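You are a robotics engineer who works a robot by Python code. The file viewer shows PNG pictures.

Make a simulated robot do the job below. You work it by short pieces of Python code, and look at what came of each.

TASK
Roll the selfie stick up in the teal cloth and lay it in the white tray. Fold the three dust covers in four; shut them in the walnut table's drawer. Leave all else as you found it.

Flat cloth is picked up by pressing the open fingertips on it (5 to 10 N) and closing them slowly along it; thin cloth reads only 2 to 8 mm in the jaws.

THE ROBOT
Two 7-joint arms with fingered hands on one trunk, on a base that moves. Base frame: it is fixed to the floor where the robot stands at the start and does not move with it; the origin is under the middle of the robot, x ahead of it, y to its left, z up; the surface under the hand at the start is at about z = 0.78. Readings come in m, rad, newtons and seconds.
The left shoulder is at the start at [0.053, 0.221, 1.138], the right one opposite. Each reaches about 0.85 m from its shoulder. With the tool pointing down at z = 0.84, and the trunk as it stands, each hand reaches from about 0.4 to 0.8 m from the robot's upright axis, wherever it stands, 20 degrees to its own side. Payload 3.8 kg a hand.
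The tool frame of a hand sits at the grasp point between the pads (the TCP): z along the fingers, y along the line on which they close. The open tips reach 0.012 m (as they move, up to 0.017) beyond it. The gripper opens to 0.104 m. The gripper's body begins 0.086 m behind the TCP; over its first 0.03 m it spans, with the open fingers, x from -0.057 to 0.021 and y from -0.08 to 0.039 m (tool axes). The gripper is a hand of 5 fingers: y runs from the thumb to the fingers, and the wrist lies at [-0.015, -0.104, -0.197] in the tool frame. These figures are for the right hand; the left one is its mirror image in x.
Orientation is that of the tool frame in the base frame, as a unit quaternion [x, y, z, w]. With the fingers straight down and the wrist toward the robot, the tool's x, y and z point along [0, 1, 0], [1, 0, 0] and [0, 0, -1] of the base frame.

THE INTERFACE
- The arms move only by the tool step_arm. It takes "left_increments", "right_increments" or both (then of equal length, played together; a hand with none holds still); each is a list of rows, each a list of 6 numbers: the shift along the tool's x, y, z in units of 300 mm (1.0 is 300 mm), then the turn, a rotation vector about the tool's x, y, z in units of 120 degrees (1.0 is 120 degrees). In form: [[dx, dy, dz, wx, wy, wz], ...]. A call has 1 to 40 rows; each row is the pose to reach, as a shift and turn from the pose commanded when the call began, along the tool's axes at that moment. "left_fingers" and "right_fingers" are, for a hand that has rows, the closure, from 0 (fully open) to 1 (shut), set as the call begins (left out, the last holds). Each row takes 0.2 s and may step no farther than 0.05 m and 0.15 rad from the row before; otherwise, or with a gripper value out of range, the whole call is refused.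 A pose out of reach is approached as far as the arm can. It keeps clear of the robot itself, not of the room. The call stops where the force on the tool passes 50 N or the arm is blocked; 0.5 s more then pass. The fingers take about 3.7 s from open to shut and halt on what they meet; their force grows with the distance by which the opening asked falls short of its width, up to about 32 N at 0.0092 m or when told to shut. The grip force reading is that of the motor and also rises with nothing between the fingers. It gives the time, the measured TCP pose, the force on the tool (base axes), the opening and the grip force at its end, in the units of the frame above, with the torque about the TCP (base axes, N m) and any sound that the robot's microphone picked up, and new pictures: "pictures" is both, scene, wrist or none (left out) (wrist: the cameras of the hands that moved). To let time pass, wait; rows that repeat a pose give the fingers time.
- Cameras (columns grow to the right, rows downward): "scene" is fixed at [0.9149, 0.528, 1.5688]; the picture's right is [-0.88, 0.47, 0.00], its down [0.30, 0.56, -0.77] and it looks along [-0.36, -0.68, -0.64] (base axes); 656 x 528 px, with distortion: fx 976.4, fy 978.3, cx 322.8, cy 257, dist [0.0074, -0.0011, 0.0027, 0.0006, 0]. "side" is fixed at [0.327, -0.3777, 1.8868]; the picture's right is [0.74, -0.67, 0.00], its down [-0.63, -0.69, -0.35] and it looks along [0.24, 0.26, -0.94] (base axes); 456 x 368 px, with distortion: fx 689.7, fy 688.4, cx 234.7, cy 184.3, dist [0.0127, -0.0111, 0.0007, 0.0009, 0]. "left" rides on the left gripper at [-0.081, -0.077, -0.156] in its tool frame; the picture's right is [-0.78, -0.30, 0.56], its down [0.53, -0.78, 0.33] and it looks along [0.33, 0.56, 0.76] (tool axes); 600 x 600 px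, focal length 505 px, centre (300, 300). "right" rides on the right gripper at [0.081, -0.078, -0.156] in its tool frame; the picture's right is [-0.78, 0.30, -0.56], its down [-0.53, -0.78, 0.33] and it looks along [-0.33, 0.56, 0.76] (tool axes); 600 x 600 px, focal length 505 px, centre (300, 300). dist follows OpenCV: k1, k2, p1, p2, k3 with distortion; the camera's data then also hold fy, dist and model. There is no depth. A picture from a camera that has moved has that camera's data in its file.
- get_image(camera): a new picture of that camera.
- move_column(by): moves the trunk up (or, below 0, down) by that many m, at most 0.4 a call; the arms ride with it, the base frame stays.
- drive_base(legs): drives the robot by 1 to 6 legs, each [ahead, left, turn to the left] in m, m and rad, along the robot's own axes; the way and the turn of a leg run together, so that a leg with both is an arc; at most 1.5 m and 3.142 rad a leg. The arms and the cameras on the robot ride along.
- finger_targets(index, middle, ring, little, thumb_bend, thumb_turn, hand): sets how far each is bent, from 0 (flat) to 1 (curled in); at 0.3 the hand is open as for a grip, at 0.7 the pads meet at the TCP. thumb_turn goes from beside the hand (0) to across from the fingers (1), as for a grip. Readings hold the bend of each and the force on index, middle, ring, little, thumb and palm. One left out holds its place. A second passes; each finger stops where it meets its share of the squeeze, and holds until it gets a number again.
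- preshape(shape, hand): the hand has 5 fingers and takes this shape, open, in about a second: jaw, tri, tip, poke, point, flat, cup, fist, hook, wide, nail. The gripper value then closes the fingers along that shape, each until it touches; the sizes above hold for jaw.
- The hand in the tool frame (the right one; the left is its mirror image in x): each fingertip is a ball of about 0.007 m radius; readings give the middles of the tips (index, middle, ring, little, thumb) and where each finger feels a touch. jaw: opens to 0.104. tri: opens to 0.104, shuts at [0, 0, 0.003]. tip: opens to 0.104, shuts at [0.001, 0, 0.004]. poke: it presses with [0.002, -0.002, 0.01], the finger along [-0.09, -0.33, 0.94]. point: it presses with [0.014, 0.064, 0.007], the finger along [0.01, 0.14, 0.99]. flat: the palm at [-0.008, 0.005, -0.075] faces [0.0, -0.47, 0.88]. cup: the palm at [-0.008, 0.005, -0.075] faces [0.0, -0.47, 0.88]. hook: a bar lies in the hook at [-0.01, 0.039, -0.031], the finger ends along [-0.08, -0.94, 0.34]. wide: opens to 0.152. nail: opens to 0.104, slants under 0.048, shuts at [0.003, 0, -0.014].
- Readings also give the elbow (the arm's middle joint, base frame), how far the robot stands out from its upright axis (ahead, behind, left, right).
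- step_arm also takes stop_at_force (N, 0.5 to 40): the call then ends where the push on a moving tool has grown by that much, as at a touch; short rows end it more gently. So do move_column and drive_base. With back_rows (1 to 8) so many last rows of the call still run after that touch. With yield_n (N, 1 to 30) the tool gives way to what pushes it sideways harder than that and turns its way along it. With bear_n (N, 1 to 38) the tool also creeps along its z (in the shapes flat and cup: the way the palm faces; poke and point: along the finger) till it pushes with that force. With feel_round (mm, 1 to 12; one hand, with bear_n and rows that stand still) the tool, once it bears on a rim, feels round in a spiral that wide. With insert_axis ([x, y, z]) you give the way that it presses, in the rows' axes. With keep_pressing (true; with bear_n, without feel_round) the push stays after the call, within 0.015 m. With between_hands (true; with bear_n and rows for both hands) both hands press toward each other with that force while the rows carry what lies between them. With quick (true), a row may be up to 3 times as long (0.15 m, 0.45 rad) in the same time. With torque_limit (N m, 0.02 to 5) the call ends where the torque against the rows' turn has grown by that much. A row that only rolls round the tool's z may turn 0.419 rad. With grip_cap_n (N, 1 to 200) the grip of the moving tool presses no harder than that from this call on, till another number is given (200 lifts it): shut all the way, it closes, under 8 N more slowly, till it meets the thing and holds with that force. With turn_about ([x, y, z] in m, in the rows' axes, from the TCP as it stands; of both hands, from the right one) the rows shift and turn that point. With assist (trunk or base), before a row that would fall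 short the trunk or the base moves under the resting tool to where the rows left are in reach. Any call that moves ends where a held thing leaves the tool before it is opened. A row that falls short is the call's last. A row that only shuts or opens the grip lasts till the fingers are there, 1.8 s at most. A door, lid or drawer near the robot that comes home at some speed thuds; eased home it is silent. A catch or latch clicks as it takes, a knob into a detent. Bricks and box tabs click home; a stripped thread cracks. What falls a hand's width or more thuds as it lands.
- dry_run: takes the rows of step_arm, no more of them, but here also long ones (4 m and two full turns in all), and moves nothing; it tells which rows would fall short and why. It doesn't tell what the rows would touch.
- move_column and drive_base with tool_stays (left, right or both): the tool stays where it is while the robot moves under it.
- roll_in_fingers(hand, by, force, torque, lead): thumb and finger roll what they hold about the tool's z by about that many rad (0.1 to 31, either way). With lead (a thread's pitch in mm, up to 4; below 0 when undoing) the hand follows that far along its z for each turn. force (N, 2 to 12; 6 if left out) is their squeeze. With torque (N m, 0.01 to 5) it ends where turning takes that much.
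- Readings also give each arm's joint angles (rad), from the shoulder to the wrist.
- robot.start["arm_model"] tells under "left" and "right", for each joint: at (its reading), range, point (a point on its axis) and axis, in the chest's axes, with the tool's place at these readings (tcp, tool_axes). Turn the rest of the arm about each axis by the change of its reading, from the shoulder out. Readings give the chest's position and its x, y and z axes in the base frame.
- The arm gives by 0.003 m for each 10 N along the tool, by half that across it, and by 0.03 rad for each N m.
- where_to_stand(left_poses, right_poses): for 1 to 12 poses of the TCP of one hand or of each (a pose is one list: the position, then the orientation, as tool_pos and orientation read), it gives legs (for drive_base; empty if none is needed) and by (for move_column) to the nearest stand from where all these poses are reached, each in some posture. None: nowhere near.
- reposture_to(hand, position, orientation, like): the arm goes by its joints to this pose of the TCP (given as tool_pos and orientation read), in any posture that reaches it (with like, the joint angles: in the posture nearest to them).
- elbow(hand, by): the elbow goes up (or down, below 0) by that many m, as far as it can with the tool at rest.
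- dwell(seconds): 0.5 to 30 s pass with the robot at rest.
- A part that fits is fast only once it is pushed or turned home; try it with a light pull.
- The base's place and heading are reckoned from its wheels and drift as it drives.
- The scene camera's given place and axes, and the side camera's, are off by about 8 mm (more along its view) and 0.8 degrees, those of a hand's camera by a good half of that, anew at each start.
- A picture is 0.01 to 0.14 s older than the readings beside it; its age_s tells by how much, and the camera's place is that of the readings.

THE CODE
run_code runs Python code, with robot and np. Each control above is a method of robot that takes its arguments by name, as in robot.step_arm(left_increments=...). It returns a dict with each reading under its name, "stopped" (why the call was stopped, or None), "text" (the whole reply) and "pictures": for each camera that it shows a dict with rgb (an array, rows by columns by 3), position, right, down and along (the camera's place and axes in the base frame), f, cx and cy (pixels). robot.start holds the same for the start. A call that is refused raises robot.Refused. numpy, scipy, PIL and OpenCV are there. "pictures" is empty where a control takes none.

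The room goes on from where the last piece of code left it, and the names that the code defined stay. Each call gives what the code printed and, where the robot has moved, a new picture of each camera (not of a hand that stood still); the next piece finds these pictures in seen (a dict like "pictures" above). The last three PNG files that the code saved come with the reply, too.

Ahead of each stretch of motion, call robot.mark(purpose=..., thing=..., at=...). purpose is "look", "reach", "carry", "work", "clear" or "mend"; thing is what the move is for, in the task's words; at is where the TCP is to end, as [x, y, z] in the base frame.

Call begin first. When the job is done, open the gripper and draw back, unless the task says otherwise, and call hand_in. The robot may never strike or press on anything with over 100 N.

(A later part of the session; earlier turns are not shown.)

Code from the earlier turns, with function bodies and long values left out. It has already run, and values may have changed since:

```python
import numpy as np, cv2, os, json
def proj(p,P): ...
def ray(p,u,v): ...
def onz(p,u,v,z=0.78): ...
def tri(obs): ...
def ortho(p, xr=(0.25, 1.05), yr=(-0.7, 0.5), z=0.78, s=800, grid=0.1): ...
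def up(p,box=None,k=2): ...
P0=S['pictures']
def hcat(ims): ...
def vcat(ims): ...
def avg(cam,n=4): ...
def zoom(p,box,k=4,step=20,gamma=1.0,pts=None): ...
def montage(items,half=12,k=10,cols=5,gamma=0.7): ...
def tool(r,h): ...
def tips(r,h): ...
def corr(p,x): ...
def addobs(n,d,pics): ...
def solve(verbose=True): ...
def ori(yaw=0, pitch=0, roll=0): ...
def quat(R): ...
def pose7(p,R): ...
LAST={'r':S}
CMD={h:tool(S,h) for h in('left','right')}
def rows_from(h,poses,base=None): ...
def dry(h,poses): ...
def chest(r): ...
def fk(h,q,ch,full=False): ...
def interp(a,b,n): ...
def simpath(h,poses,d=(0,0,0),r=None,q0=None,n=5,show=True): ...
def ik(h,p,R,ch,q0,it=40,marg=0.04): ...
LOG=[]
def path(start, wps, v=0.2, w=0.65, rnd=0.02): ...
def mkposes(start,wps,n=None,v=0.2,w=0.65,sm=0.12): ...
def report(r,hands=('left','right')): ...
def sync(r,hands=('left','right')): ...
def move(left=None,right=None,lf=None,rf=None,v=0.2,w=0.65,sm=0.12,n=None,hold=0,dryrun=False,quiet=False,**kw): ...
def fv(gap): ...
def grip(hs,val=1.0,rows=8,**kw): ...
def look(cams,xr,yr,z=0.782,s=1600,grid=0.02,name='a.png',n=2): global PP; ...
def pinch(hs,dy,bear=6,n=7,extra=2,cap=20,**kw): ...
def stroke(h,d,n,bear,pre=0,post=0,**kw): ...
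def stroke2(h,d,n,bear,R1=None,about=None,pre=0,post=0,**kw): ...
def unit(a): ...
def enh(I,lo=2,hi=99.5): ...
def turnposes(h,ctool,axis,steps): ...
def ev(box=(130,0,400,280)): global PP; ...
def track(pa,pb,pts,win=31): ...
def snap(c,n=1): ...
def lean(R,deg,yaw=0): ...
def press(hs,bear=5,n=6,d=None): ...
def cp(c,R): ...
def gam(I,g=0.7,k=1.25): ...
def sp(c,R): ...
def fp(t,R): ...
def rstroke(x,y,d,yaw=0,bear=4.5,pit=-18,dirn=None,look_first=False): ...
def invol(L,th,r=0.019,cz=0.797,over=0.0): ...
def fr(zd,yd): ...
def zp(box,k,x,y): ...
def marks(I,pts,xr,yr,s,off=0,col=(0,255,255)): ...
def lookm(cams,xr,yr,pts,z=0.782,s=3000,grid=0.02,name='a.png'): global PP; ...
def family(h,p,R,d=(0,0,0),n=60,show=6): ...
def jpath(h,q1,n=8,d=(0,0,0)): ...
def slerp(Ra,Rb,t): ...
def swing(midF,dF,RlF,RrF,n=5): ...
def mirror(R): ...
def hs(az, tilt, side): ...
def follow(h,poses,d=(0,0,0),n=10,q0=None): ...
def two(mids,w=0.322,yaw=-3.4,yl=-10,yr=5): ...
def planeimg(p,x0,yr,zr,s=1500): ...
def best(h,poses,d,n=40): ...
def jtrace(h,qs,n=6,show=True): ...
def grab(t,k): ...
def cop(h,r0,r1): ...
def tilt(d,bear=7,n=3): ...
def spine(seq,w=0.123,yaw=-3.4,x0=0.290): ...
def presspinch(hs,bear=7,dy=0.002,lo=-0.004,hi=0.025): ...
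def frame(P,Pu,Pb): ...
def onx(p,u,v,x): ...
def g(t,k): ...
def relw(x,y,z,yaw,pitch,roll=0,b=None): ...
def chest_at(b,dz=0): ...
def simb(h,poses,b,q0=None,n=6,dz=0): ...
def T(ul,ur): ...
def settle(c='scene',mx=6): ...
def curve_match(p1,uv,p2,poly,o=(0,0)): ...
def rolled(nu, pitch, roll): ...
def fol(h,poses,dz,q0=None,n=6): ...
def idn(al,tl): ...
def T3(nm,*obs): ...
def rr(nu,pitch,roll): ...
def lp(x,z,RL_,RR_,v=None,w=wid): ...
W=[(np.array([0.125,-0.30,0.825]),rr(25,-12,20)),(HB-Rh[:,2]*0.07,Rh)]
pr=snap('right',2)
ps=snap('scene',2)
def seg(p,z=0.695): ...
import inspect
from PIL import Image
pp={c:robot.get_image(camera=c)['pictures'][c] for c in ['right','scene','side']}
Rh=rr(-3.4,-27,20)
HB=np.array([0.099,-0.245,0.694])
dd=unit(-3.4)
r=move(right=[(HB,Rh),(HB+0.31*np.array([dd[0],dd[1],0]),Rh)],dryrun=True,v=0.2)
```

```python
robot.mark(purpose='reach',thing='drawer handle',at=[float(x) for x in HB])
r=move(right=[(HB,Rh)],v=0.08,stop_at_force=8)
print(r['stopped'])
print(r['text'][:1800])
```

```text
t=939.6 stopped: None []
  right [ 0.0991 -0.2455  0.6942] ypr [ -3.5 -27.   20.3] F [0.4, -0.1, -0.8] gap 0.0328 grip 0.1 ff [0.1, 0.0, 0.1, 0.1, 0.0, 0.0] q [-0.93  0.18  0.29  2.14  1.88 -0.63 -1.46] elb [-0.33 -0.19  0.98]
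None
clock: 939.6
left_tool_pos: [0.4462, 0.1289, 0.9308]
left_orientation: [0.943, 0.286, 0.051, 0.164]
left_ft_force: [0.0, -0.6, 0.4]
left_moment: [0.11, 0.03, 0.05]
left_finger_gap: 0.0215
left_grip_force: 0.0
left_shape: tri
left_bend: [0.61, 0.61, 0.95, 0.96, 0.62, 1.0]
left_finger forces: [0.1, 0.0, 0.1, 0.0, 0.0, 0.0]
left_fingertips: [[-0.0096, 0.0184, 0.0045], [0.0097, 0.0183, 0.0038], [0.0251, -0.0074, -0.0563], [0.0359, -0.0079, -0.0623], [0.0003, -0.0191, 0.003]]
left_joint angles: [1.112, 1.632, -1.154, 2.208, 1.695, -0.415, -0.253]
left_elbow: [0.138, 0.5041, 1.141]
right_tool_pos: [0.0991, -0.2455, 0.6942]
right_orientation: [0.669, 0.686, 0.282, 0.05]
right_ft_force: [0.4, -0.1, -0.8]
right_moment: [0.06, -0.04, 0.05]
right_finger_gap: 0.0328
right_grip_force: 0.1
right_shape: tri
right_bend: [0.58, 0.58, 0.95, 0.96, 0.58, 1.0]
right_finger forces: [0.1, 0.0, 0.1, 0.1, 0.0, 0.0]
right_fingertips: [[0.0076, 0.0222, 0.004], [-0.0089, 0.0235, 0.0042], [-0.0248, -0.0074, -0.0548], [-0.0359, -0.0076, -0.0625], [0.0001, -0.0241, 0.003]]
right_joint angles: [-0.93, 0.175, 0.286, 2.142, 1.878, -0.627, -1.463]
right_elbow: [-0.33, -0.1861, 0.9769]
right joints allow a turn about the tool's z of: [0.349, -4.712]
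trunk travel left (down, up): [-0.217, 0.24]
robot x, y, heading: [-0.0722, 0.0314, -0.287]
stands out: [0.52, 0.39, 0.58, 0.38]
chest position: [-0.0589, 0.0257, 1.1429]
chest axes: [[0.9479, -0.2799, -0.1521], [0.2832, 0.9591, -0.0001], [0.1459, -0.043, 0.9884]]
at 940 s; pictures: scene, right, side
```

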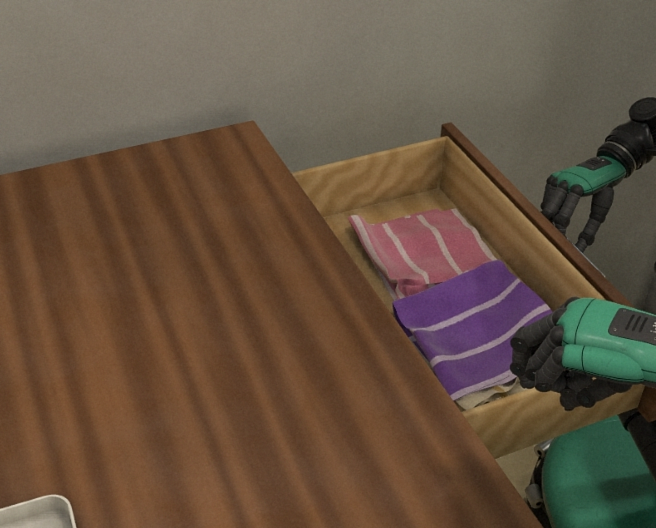

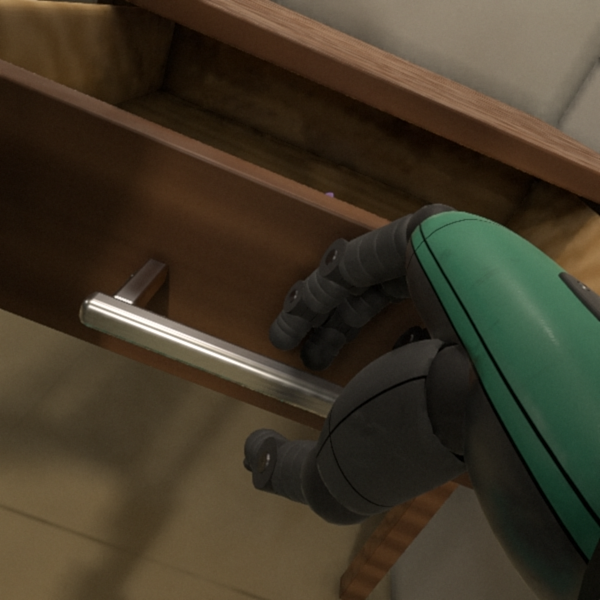

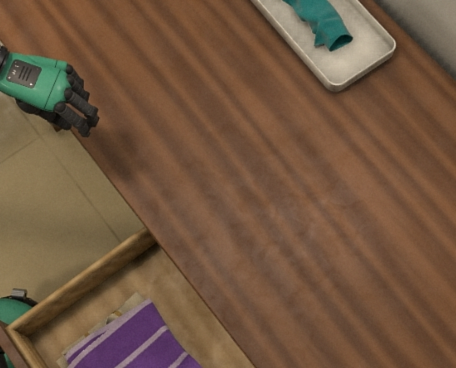

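```python
p1=pp['right']; p2=seen['right']
def ray(p,u,v):
    d=np.array(p['along'])+np.array(p['right'])*(u-p['cx'])/p['f']+np.array(p['down'])*(v-p['cy'])/p['f']
    return np.array(p['position']), d/np.linalg.norm(d)
def tri2(a,b):
    A=np.zeros((3,3));B=np.zeros(3)
    for o,d in (a,b):
        M=np.eye(3)-np.outer(d,d);A+=M;B+=M@o
    X=np.linalg.solve(A,B)
    return X,[np.linalg.norm(np.cross(X-o,d)) for o,d in (a,b)]
print(tri2(ray(p1,62,348),ray(p2,91,311)))
print(tri2(ray(p1,117,303),ray(p2,159,261)))
# bar direction known; intersect plane of the bar's image line in picture 2 with tool plane
o,d1=ray(p2,91,311);_,d2=ray(p2,330,398)
n2=np.cross(d1,d2);n2/=np.linalg.norm(n2)
o1,e1=ray(p1,62,348);_,e2=ray(p1,250,417)
n1=np.cross(e1,e2);n1/=np.linalg.norm(n1)
print(np.cross(n1,n2)/np.linalg.norm(np.cross(n1,n2)))
X=np.linalg.solve(np.array([n1,n2,[0,1,0]]),[n1@o1,n2@o,-0.245]);print(X, Rh.T@(X-np.array([0.0991,-0.2455,0.6942])))
```

```text
(array([ 0.1058, -0.1642,  0.692 ]), [np.float64(0.00047777508697845693), np.float64(0.0004777750869784518)])
(array([ 0.1399, -0.1755,  0.7024]), [np.float64(0.00018026237733750696), np.float64(0.0001802623773374221)])
[-0.1003 -0.9916  0.0822]
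[ 0.0958 -0.245   0.7003] [ 0.0027 -0.0002 -0.0064]
at 940 s; pictures: none, as the robot has not moved
```

```python
r=grip('right',1.0,rows=6,grip_cap_n=30) if True else None
print(r['stopped']); 
for k in ['right_tool_pos','right_ft_force','right_finger_gap','right_grip_force','right_finger forces','right_fingertips']: print(k, r.get(k))
```

```text
Traceback (most recent call last):
  File "code321", line 1, in <module>
    r=grip('right',1.0,rows=6,grip_cap_n=30) if True else None
      ~~~~^^^^^^^^^^^^^^^^^^^^^^^^^^^^^^^^^^
  File "code13", line 13, in grip
    r=robot.step_arm(**a,**kw); LAST['r']=r; LOG.append(r['text'])
Refused: give rows for one hand, or as many for the one as for the other
at 940 s; pictures: none, as the robot has not moved
```

```python
r=grip(['right'],1.0,rows=6,grip_cap_n=30)
print(r['stopped']); 
for k in ['right_tool_pos','right_ft_force','right_finger_gap','right_grip_force','right_finger forces','right_fingertips']: print(k, r.get(k))
```

```text
t=942.1 stopped: None []
  right [ 0.1002 -0.2446  0.6882] ypr [ -3.5 -26.9  20.3] F [4.0, 0.9, -9.2] gap 0.0058 grip 29.9 ff [15.1, 11.3, 0.1, 0.1, 24.4, 0.0] q [-0.92  0.17  0.28  2.12  1.88 -0.63 -1.47] elb [-0.33 -0.19  0.97]
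None
right_tool_pos [0.1002, -0.2446, 0.6882]
right_ft_force [4.0, 0.9, -9.2]
right_finger_gap 0.0058
right_grip_force 29.9
right_finger forces [15.1, 11.3, 0.1, 0.1, 24.4, 0.0]
right_fingertips [[0.0028, 0.009, 0.0028], [-0.0092, 0.0042, 0.0023], [-0.0251, -0.0062, -0.0647], [-0.0371, -0.0061, -0.069], [0.0002, -0.0073, 0.0006]]
at 942 s; pictures: scene, right, side
```

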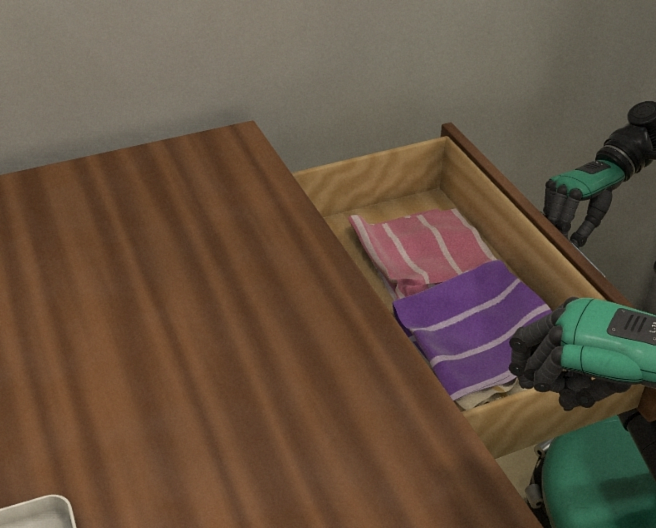

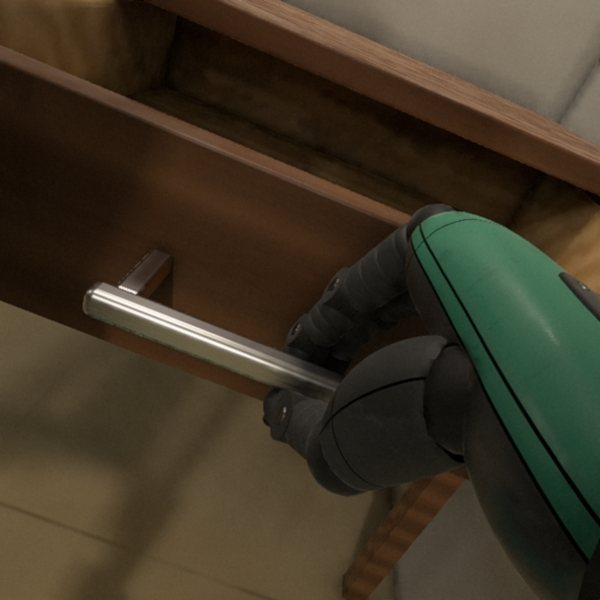

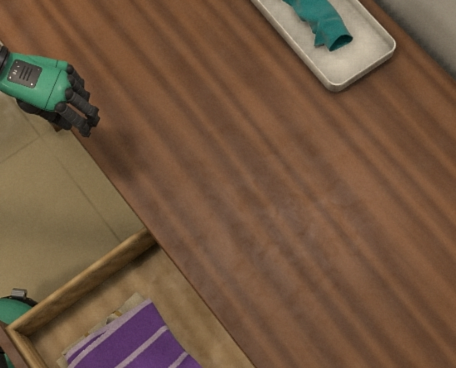

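```python
print(tri2(ray(p1,290,224),ray(p2,330,194)))
dd=np.array([dd[0],dd[1],0.0])
H0=np.array([0.1002,-0.2446,0.689])
r=move(right=[(H0+0.28*dd,Rh)],v=0.1,dryrun=True); print(r['text'])
# earlier log entries on opening the drawer
for i,t in enumerate(LOG):
    try:
        p=g(t,'right_tool_pos'); gf=g(t,'right_grip_force')
    except Exception as e:
        continue
    if p is not None and p[2]<0.71 and float(np.ravel(gf)[0])>20 and float(np.ravel(g(t,'right_finger_gap'))[0])>0.004:
        print(i,g(t,'clock'),p,g(t,'right_ft_force'),g(t,'right_finger_gap'),g(t,'right_orientation'),g(t,'robot x, y, heading'))
```

```text
(array([ 0.3919, -0.2524,  0.6796]), [np.float64(0.00022185802673545377), np.float64(0.00022185802673536535)])
16 rows; every row is in reach
right 
every row is in reach
right fingertips at the last pose, as now bent (base frame): [[0.389, -0.258, 0.692], [0.385, -0.269, 0.687], [0.348, -0.305, 0.733], [0.347, -0.318, 0.733], [0.374, -0.261, 0.685]]
Traceback (most recent call last):
  File "code323", line 11, in <module>
    if p is not None and p[2]<0.71 and float(np.ravel(gf)[0])>20 and float(np.ravel(g(t,'right_finger_gap'))[0])>0.004:
                         ^^^^^^^^^
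TypeError: '<' not supported between instances of 'str' and 'float'
at 942 s; pictures: scene, side
```

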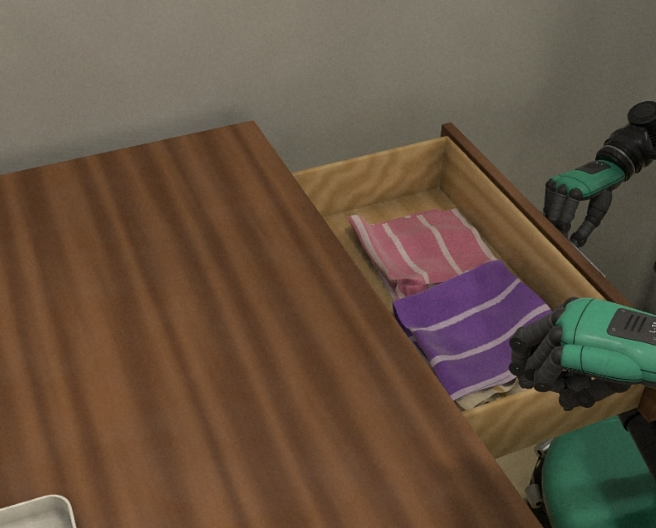

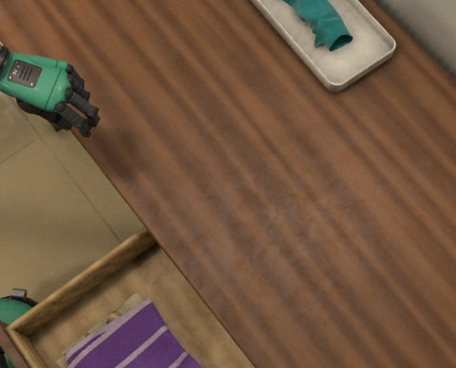

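```python
robot.mark(purpose='work',thing="walnut table's drawer",at=[float(x) for x in H0+0.31*dd])
r=move(right=[(H0+0.275*dd,Rh)],v=0.1,yield_n=6)
print(r['stopped'])
print(r['text'])
```

```text
t=945.8 stopped: None []
  right [ 0.3716 -0.257   0.6804] ypr [ -1.5 -26.1  17.9] F [-9.5, 4.0, 6.9] gap 0.0014 grip 29.7 ff [0.0, 0.0, 14.8, 0.0, 0.1, 0.0] q [-0.01  0.3  -0.12  1.68  1.07 -0.51 -0.58] elb [-0.12 -0.27  0.86]
None
clock: 945.8
left_tool_pos: [0.4447, 0.1297, 0.9315]
left_orientation: [0.943, 0.286, 0.052, 0.165]
left_ft_force: [0.1, -0.5, 0.2]
left_moment: [0.07, 0.03, 0.03]
left_finger_gap: 0.0215
left_grip_force: 0.1
left_shape: tri
left_bend: [0.61, 0.61, 0.95, 0.96, 0.62, 1.0]
left_finger forces: [0.1, 0.0, 0.0, 0.0, 0.1, 0.1]
left_fingertips: [[-0.0096, 0.0184, 0.0045], [0.0097, 0.0183, 0.0038], [0.0251, -0.0074, -0.0563], [0.0359, -0.0079, -0.0623], [0.0003, -0.0191, 0.003]]
left_joint angles: [1.112, 1.632, -1.154, 2.208, 1.695, -0.414, -0.253]
left_elbow: [0.138, 0.5041, 1.141]
right_tool_pos: [0.3716, -0.257, 0.6804]
right_orientation: [0.665, 0.697, 0.264, 0.054]
right_ft_force: [-9.5, 4.0, 6.9]
right_moment: [-0.48, -0.22, -0.04]
right_finger_gap: 0.0014
right_grip_force: 29.7
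right_shape: tri
right_bend: [0.71, 0.74, 1.0, 1.0, 0.69, 1.0]
right_finger forces: [0.0, 0.0, 14.8, 0.0, 0.1, 0.0]
right_fingertips: [[0.0028, 0.0056, 0.0018], [-0.0096, -0.0057, -0.0017], [-0.0245, -0.004, -0.0664], [-0.0369, -0.0053, -0.0706], [0.0007, -0.004, 0.0008]]
right_touch: [-, -, [-0.0304, 0.0071, -0.0349], -, -]
right_joint angles: [-0.009, 0.305, -0.117, 1.681, 1.072, -0.508, -0.583]
right_elbow: [-0.123, -0.274, 0.8561]
right joints allow a turn about the tool's z of: [0.349, -3.142]
trunk travel left (down, up): [-0.217, 0.24]
robot x, y, heading: [-0.0723, 0.0314, -0.287]
stands out: [0.54, 0.39, 0.58, 0.37]
chest position: [-0.0608, 0.027, 1.1428]
chest axes: [[0.9482, -0.2801, -0.1501], [0.2833, 0.959, -0.0006], [0.1441, -0.042, 0.9887]]
at 946 s; pictures: scene, right, side
```

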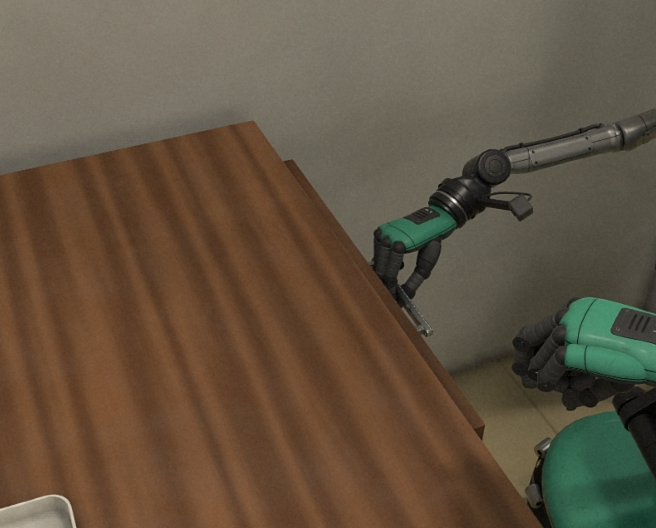

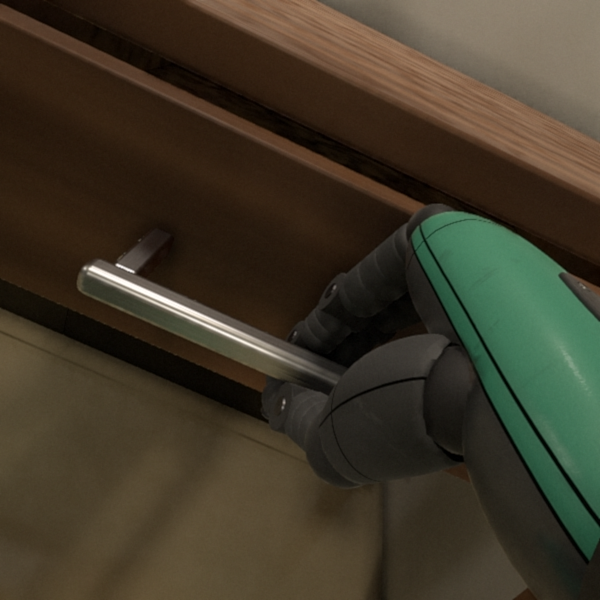

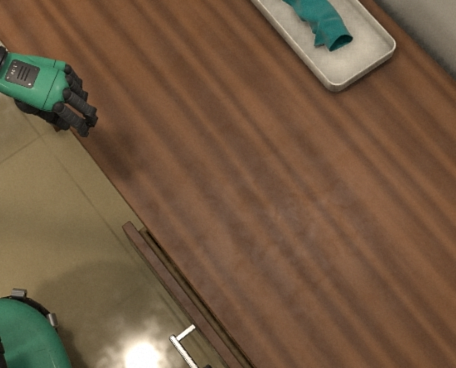

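```python
sync(r,['right'])
p,R=CMD['right']; print(p)
r=move(right=[(p+0.052*dd+np.array([0,0,0.002]),R)],v=0.025,stop_at_force=11)
print(r['stopped'])
print(r['text'])
```

```text
[ 0.3716 -0.257   0.6804]
t=949.1 stopped: stopped in row 13 (right hand): the held thing left the tool; the commanded pose is now the measured one [('heard', 'thud')]
  right [ 0.4157 -0.2598  0.68  ] ypr [ -1.4 -26.4  17.4] F [-11.1, 0.7, 1.2] gap 0.0012 grip 29.7 ff [0.0, 0.1, 8.9, 0.0, 4.4, 0.0] q [ 0.14  0.27 -0.16  1.54  1.05 -0.5  -0.58] elb [-0.08 -0.28  0.85]
stopped in row 13 (right hand): the held thing left the tool; the commanded pose is now the measured one
clock: 949.1
left_tool_pos: [0.4457, 0.1291, 0.9314]
left_orientation: [0.943, 0.286, 0.051, 0.164]
left_ft_force: [0.0, -0.3, -0.2]
left_moment: [0.01, 0.01, 0.03]
left_finger_gap: 0.0215
left_grip_force: 0.0
left_shape: tri
left_bend: [0.61, 0.61, 0.95, 0.96, 0.62, 1.0]
left_finger forces: [0.0, 0.0, 0.0, 0.0, 0.0, 0.0]
left_fingertips: [[-0.0096, 0.0184, 0.0045], [0.0097, 0.0183, 0.0038], [0.0251, -0.0074, -0.0563], [0.0359, -0.0079, -0.0623], [0.0003, -0.0191, 0.003]]
left_joint angles: [1.112, 1.632, -1.154, 2.208, 1.696, -0.415, -0.253]
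left_elbow: [0.1389, 0.504, 1.1409]
right_tool_pos: [0.4157, -0.2598, 0.68]
right_orientation: [0.665, 0.697, 0.263, 0.059]
right_ft_force: [-11.1, 0.7, 1.2]
right_moment: [-0.18, -0.24, 0.0]
right_finger_gap: 0.0012
right_grip_force: 29.7
right_shape: tri
right_bend: [0.71, 0.75, 1.0, 1.0, 0.69, 1.0]
right_finger forces: [0.0, 0.1, 8.9, 0.0, 4.4, 0.0]
right_fingertips: [[0.0037, 0.004, 0.0029], [-0.0099, -0.0075, -0.0034], [-0.0245, -0.004, -0.0664], [-0.0369, -0.0053, -0.0706], [0.0007, -0.004, 0.0008]]
right_touch: [-, -, [-0.0302, 0.0044, -0.0364], -, [0.0009, -0.0069, -0.0175]]
right_joint angles: [0.136, 0.271, -0.157, 1.545, 1.047, -0.504, -0.583]
right_elbow: [-0.081, -0.275, 0.8539]
right joints allow a turn about the tool's z of: [0.524, -2.793]
trunk travel left (down, up): [-0.216, 0.241]
robot x, y, heading: [-0.0719, 0.0313, -0.285]
stands out: [0.58, 0.39, 0.58, 0.36]
chest position: [-0.0599, 0.026, 1.1426]
chest axes: [[0.9481, -0.2798, -0.1509], [0.283, 0.9591, 0.0], [0.1447, -0.0428, 0.9885]]
heard: thud
stopped in row 13 (right hand): the held thing left the tool; the commanded pose is now the measured one
at 949 s; pictures: scene, right, side
```

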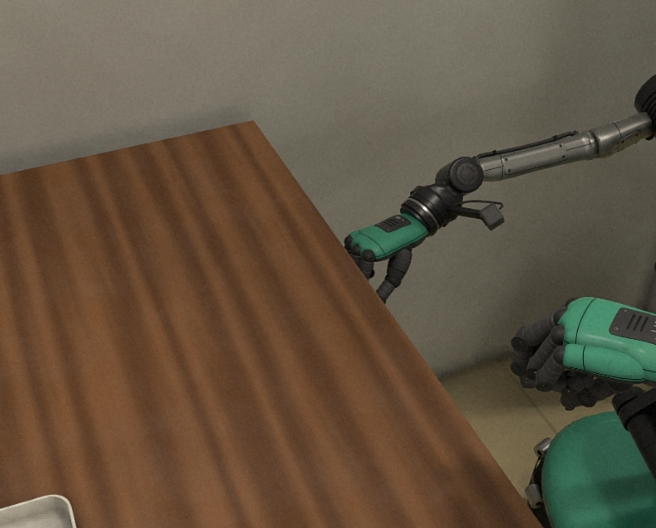

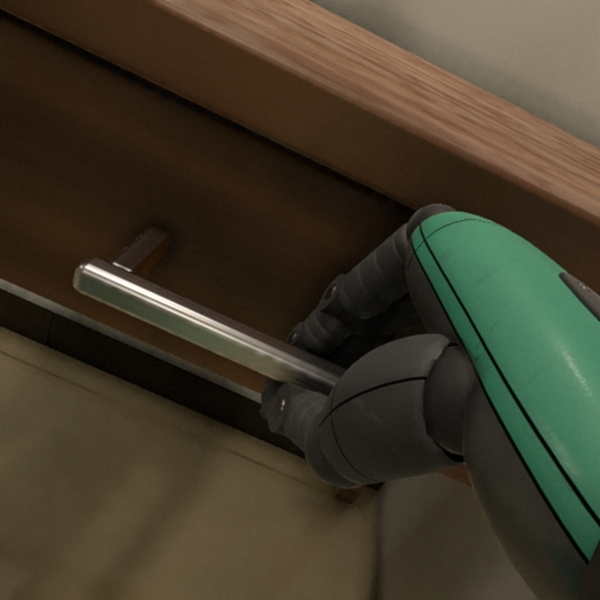

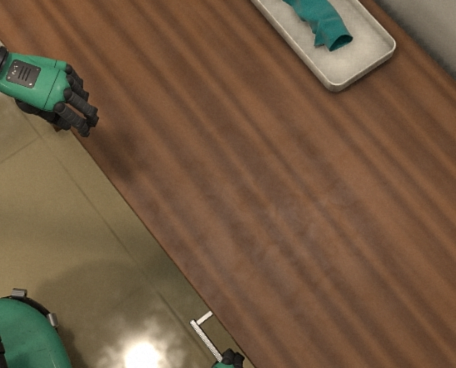

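```python
a=np.asarray(P0['side']['rgb']).astype(np.uint8); b=np.asarray(seen['side']['rgb']).astype(np.uint8)
box=(170,290,260,368)
A=Image.fromarray(a).crop(box).resize((90*7,78*7),Image.BICUBIC);B=Image.fromarray(b).crop(box).resize((90*7,78*7),Image.BICUBIC)
im=Image.new('RGB',(1260,546));im.paste(A,(0,0));im.paste(B,(630,0));im.save('/tmp/cmp.png')
import cv2
def gray(x): return cv2.cvtColor(x,cv2.COLOR_RGB2GRAY).astype(np.float32)
T=gray(a)[312:345,186:212]
res=cv2.matchTemplate(gray(b)[302:355,176:222],T,cv2.TM_CCOEFF_NORMED)
iy,ix=np.unravel_index(res.argmax(),res.shape)
sub=lambda m,c,p:0.5*(m-p)/(m-2*c+p)
print(res.max(), ix-10+sub(res[iy,ix-1],res[iy,ix],res[iy,ix+1]), iy-10+sub(res[iy-1,ix],res[iy,ix],res[iy+1,ix]))
```

```text
0.82579374 0.07413145899772644 -0.0021942327730357647
at 949 s; pictures: cmp.png
```

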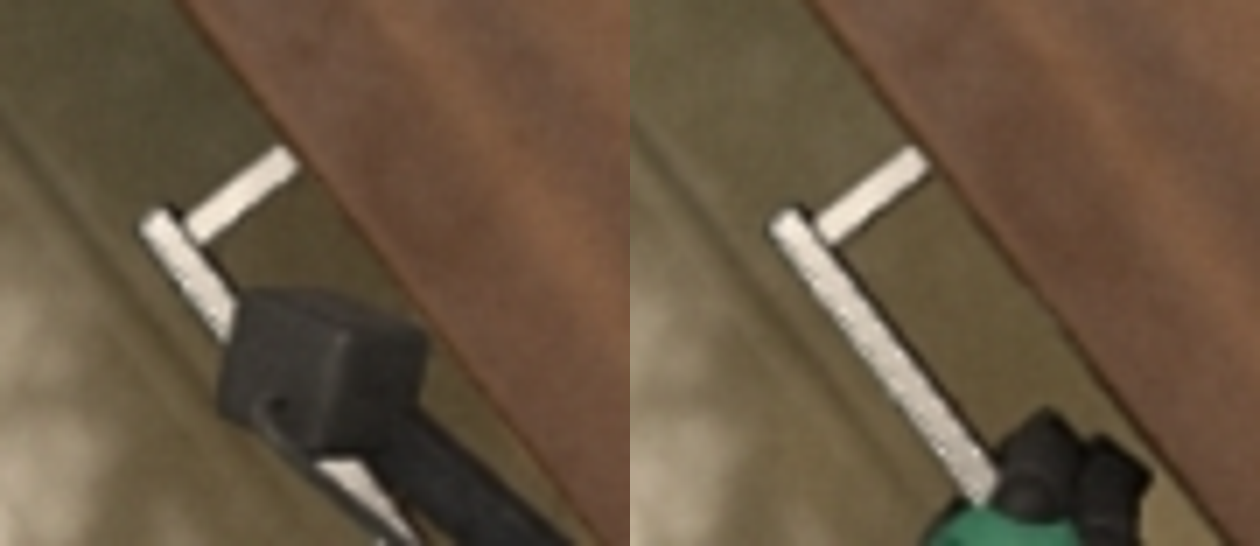

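```python
sync(r,['right'])
p,R=CMD['right']
p1_=p-0.003*dd-0.004*R[:,2]
p2_=p1_-0.055*R[:,2]
robot.mark(purpose='clear',thing='drawer handle',at=[float(x) for x in p2_])
r=move(right=[(p1_,R)],rf=fv(0.030),n=3,hold=3)
print(r['stopped'], r['right_finger_gap'], r['right_finger forces'], r['right_ft_force'], r['right_fingertips'])
ok = r['stopped'] is None and r['right_finger_gap']>0.024 and max(r['right_finger forces'][:2])<3
if ok:
    r=move(right=[(p2_,R)],v=0.1)
    print(r['stopped'], r['right_finger forces'], r['right_ft_force'])
```

```text
t=950.6 stopped: None []
  right [ 0.4104 -0.2608  0.6844] ypr [ -1.9 -26.6  17.6] F [-12.9, 0.1, 4.0] gap 0.0328 grip 0.0 ff [0.0, 9.4, 9.1, 0.0, 0.0, 0.0] q [ 0.12  0.28 -0.15  1.57  1.03 -0.51 -0.56] elb [-0.09 -0.28  0.85]
None 0.0328 [0.0, 9.4, 9.1, 0.0, 0.0, 0.0] [-12.9, 0.1, 4.0] [[0.009, 0.0229, 0.0033], [-0.0088, 0.0221, 0.0031], [-0.0254, -0.0075, -0.0549], [-0.036, -0.0079, -0.062], [-0.0003, -0.0238, 0.0024]]
at 951 s; pictures: scene, right, side
```

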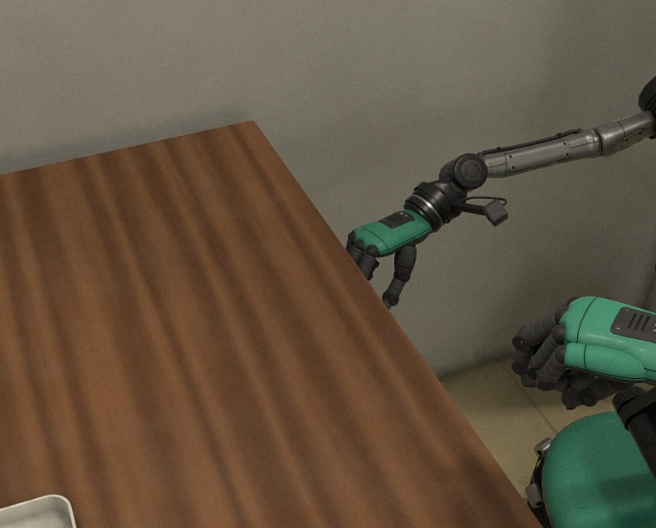

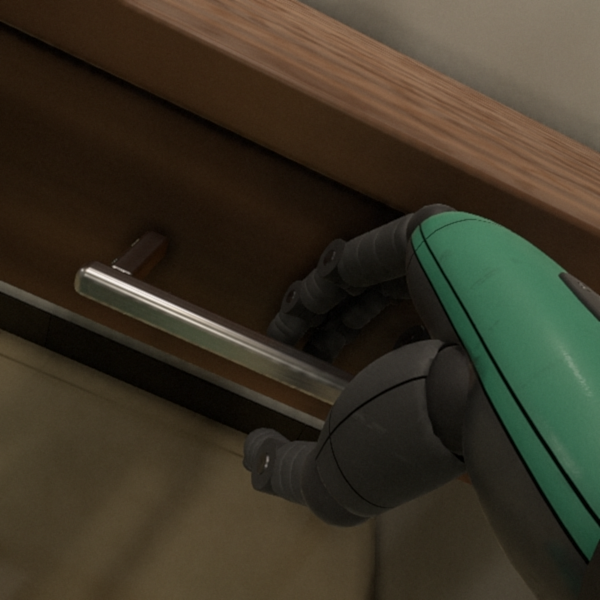

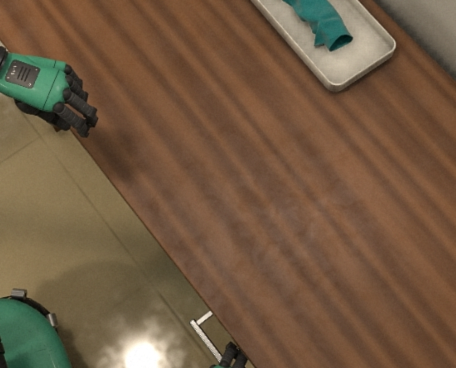

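```python
print(r.get('right_touch'))
r=move(right=[(p2_-0.002*dd,R)],v=0.08)
print(r['stopped'], r['right_finger forces'], r['right_ft_force'])
```

```text
[None, [-0.0093, 0.056, -0.0292], [-0.0295, 0.0, -0.0316], None, None]
t=952.1 stopped: None []
  right [ 0.3885 -0.277   0.7292] ypr [ -1.5 -25.8  18. ] F [0.5, -0.4, -1.0] gap 0.0316 grip 0.1 ff [0.1, 0.1, 0.0, 0.0, 0.1, 0.0] q [ 0.04  0.34 -0.07  1.77  0.98 -0.63 -0.42] elb [-0.11 -0.29  0.86]
None [0.1, 0.1, 0.0, 0.0, 0.1, 0.0] [0.5, -0.4, -1.0]
at 952 s; pictures: scene, right, side
```

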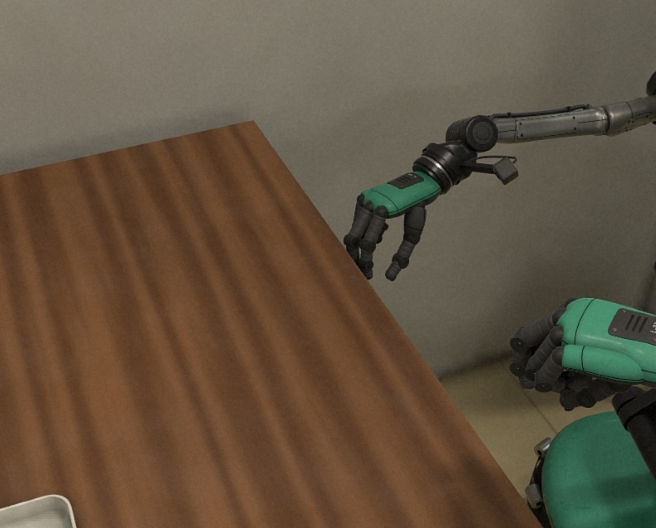

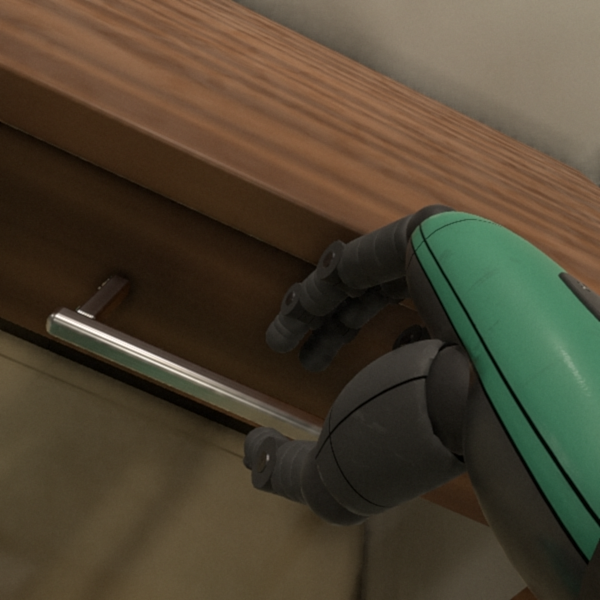

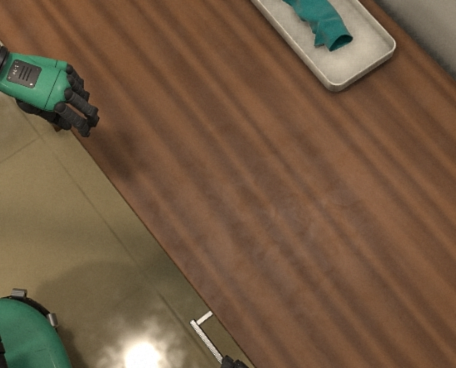

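```python
pR,RR=CMD['right']; pL,RL=CMD['left']
tR=np.array([0.28,-0.30,0.82]); tL=pL+np.array([-0.06,0.03,0.01])
wayR=[(pR+np.array([-0.06,-0.01,0.03]),RR),(tR,RR)]
d=move(right=wayR,left=[(tL,RL)],v=0.1,dryrun=True); print(d['text'])
if d['text'].count('every row is in reach')>=2 and 'short' not in d['text']:
    robot.mark(purpose='clear',thing="walnut table's drawer",at=[float(x) for x in tR])
    r=move(right=wayR,left=[(tL,RL)],v=0.08,lf=0.0,rf=0.0,hold=3)
    print(r['stopped'], r['right_finger_gap'], r['left_finger_gap'], r['right_ft_force'], r['left_ft_force'])
```

```text
10 rows; every row is in reach
left 
every row is in reach
left fingertips at the last pose, as now bent (base frame): [[0.389, 0.138, 0.943], [0.404, 0.148, 0.943], [0.393, 0.193, 0.991], [0.4, 0.202, 0.996], [0.377, 0.172, 0.932]]
right fingertips at the last pose, as now bent (base frame): [[0.304, -0.293, 0.828], [0.307, -0.309, 0.824], [0.257, -0.342, 0.856], [0.254, -0.355, 0.859], [0.264, -0.3, 0.807]]
at 952 s; pictures: scene, side
```

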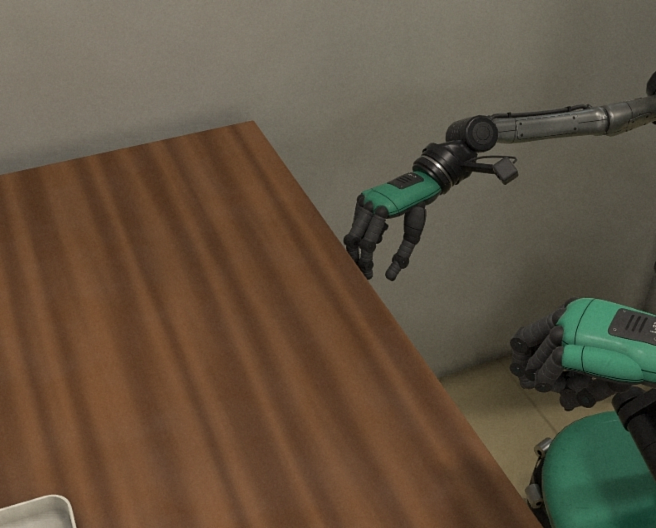

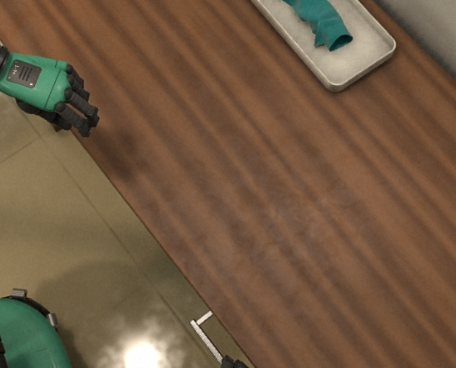

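```python
robot.mark(purpose='clear',thing="walnut table's drawer",at=[float(x) for x in tR])
r=move(right=wayR,left=[(tL,RL)],v=0.11,lf=0.0,rf=0.0,hold=4)
print(r['stopped'], r['right_finger_gap'], r['left_finger_gap'], r['right_ft_force'], r['left_ft_force'])
ims=[]
for c in ['side','scene']:
    a=np.asarray(P0[c]['rgb']).astype(np.uint8); b=np.asarray(robot.get_image(camera=c)['pictures'][c]['rgb']).astype(np.uint8)
    Image.fromarray(np.hstack([a,b])).save(f'/tmp/final_{c}.png')
    if c=='side':
        T=gray(a)[312:335,186:212]
        res=cv2.matchTemplate(gray(b)[302:345,176:222],T,cv2.TM_CCOEFF_NORMED)
        iy,ix=np.unravel_index(res.argmax(),res.shape)
        print('handle shift px',res.max(), ix-10+sub(res[iy,ix-1],res[iy,ix],res[iy,ix+1]), iy-10+sub(res[iy-1,ix],res[iy,ix],res[iy+1,ix]))
```

```text
t=954.8 stopped: None []
  left [0.3866 0.1584 0.9411] ypr [-56.3 -19.8   0.1] F [0.2, -0.8, 0.0] gap 0.1029 grip 0.0 ff [0.0, 0.0, 0.0, 0.0, 0.1, 0.0] q [ 1.15  1.9  -1.24  2.4   1.94 -0.33 -0.48] elb [0.07 0.51 1.18]
  right [ 0.2841 -0.3019  0.8191] ypr [ -1.3 -25.9  17.9] F [0.5, -0.1, -0.9] gap 0.0971 grip 0.0 ff [0.0, 0.1, 0.0, 0.1, 0.0, 0.0] q [-0.32  0.47  0.23  2.23  1.09 -0.76 -0.3 ] elb [-0.21 -0.3   0.9 ]
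None 0.0971 0.1029 [0.5, -0.1, -0.9] [0.2, -0.8, 0.0]
handle shift px 0.98842824 0.019142191857099533 0.04273759201169014
at 956 s; pictures: scene, right, left, side, final_side.png, final_scene.png
```

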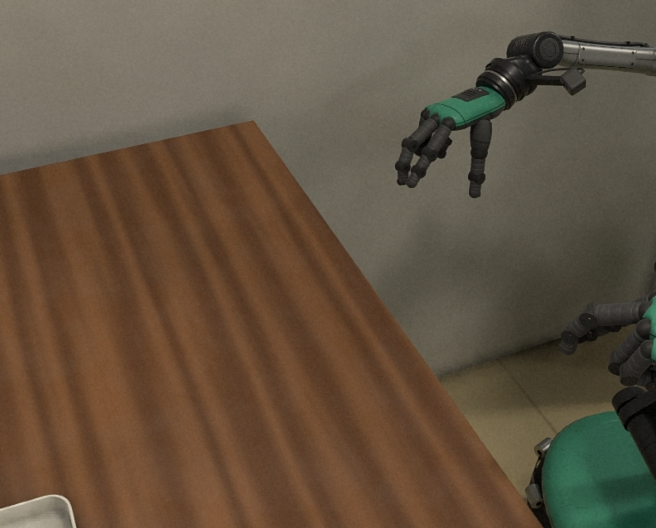

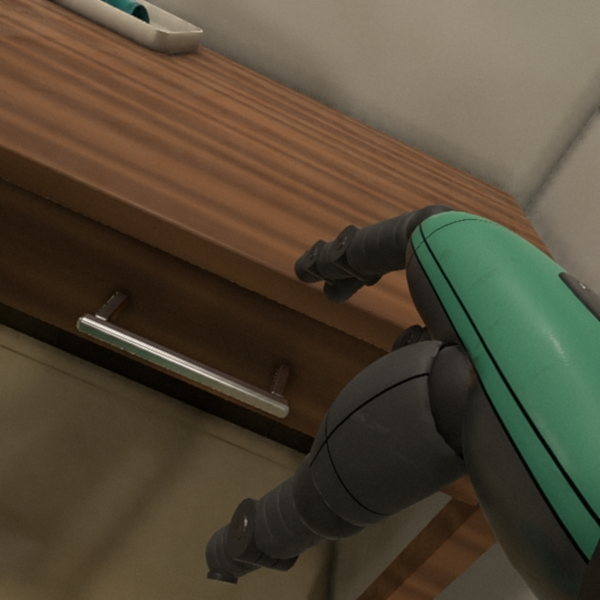

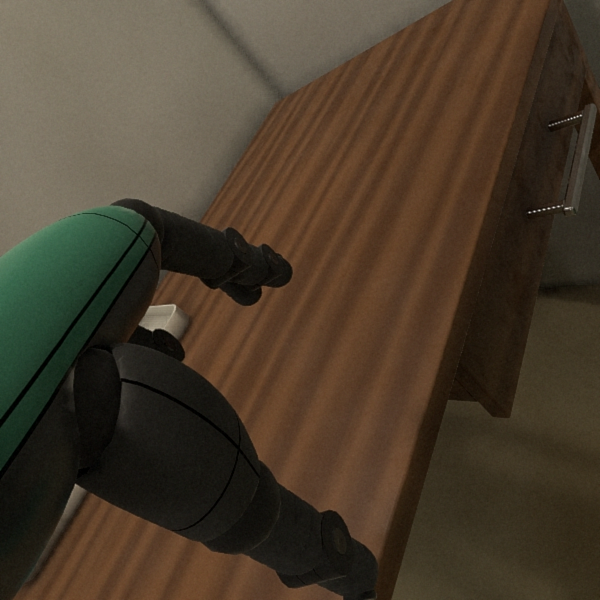

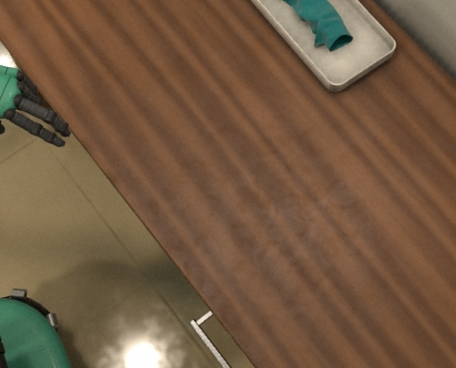

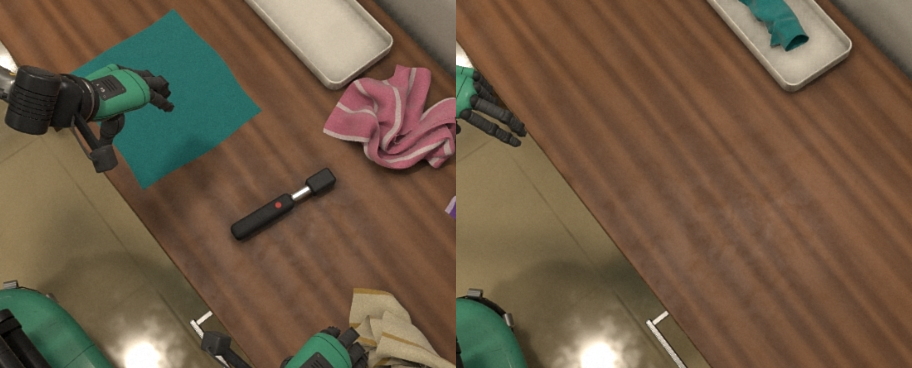

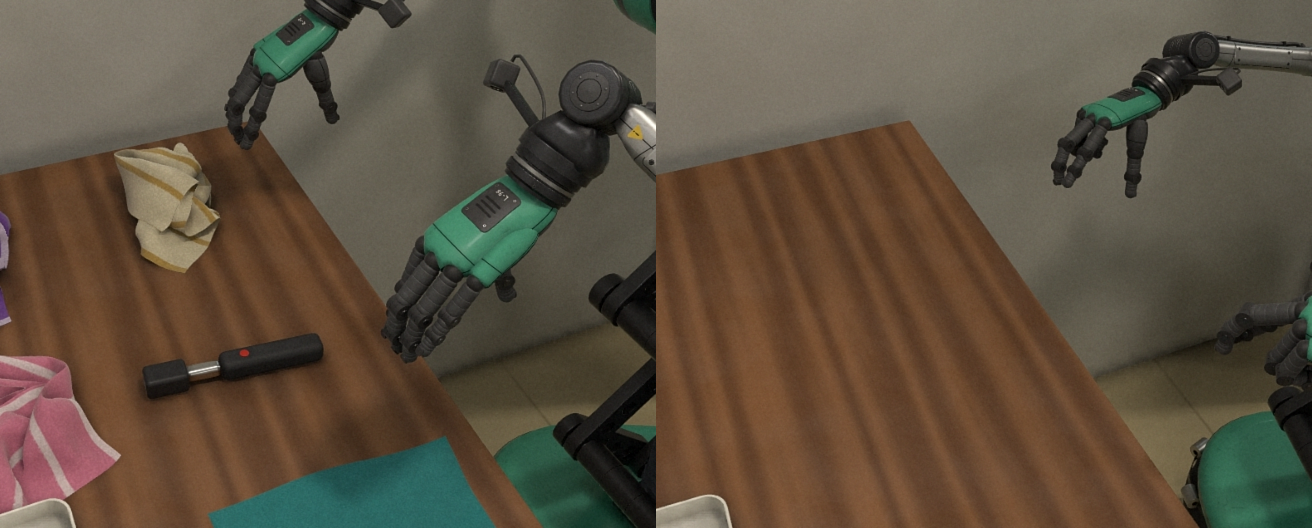

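Request:
hand_in()

```text
Handed in.
```

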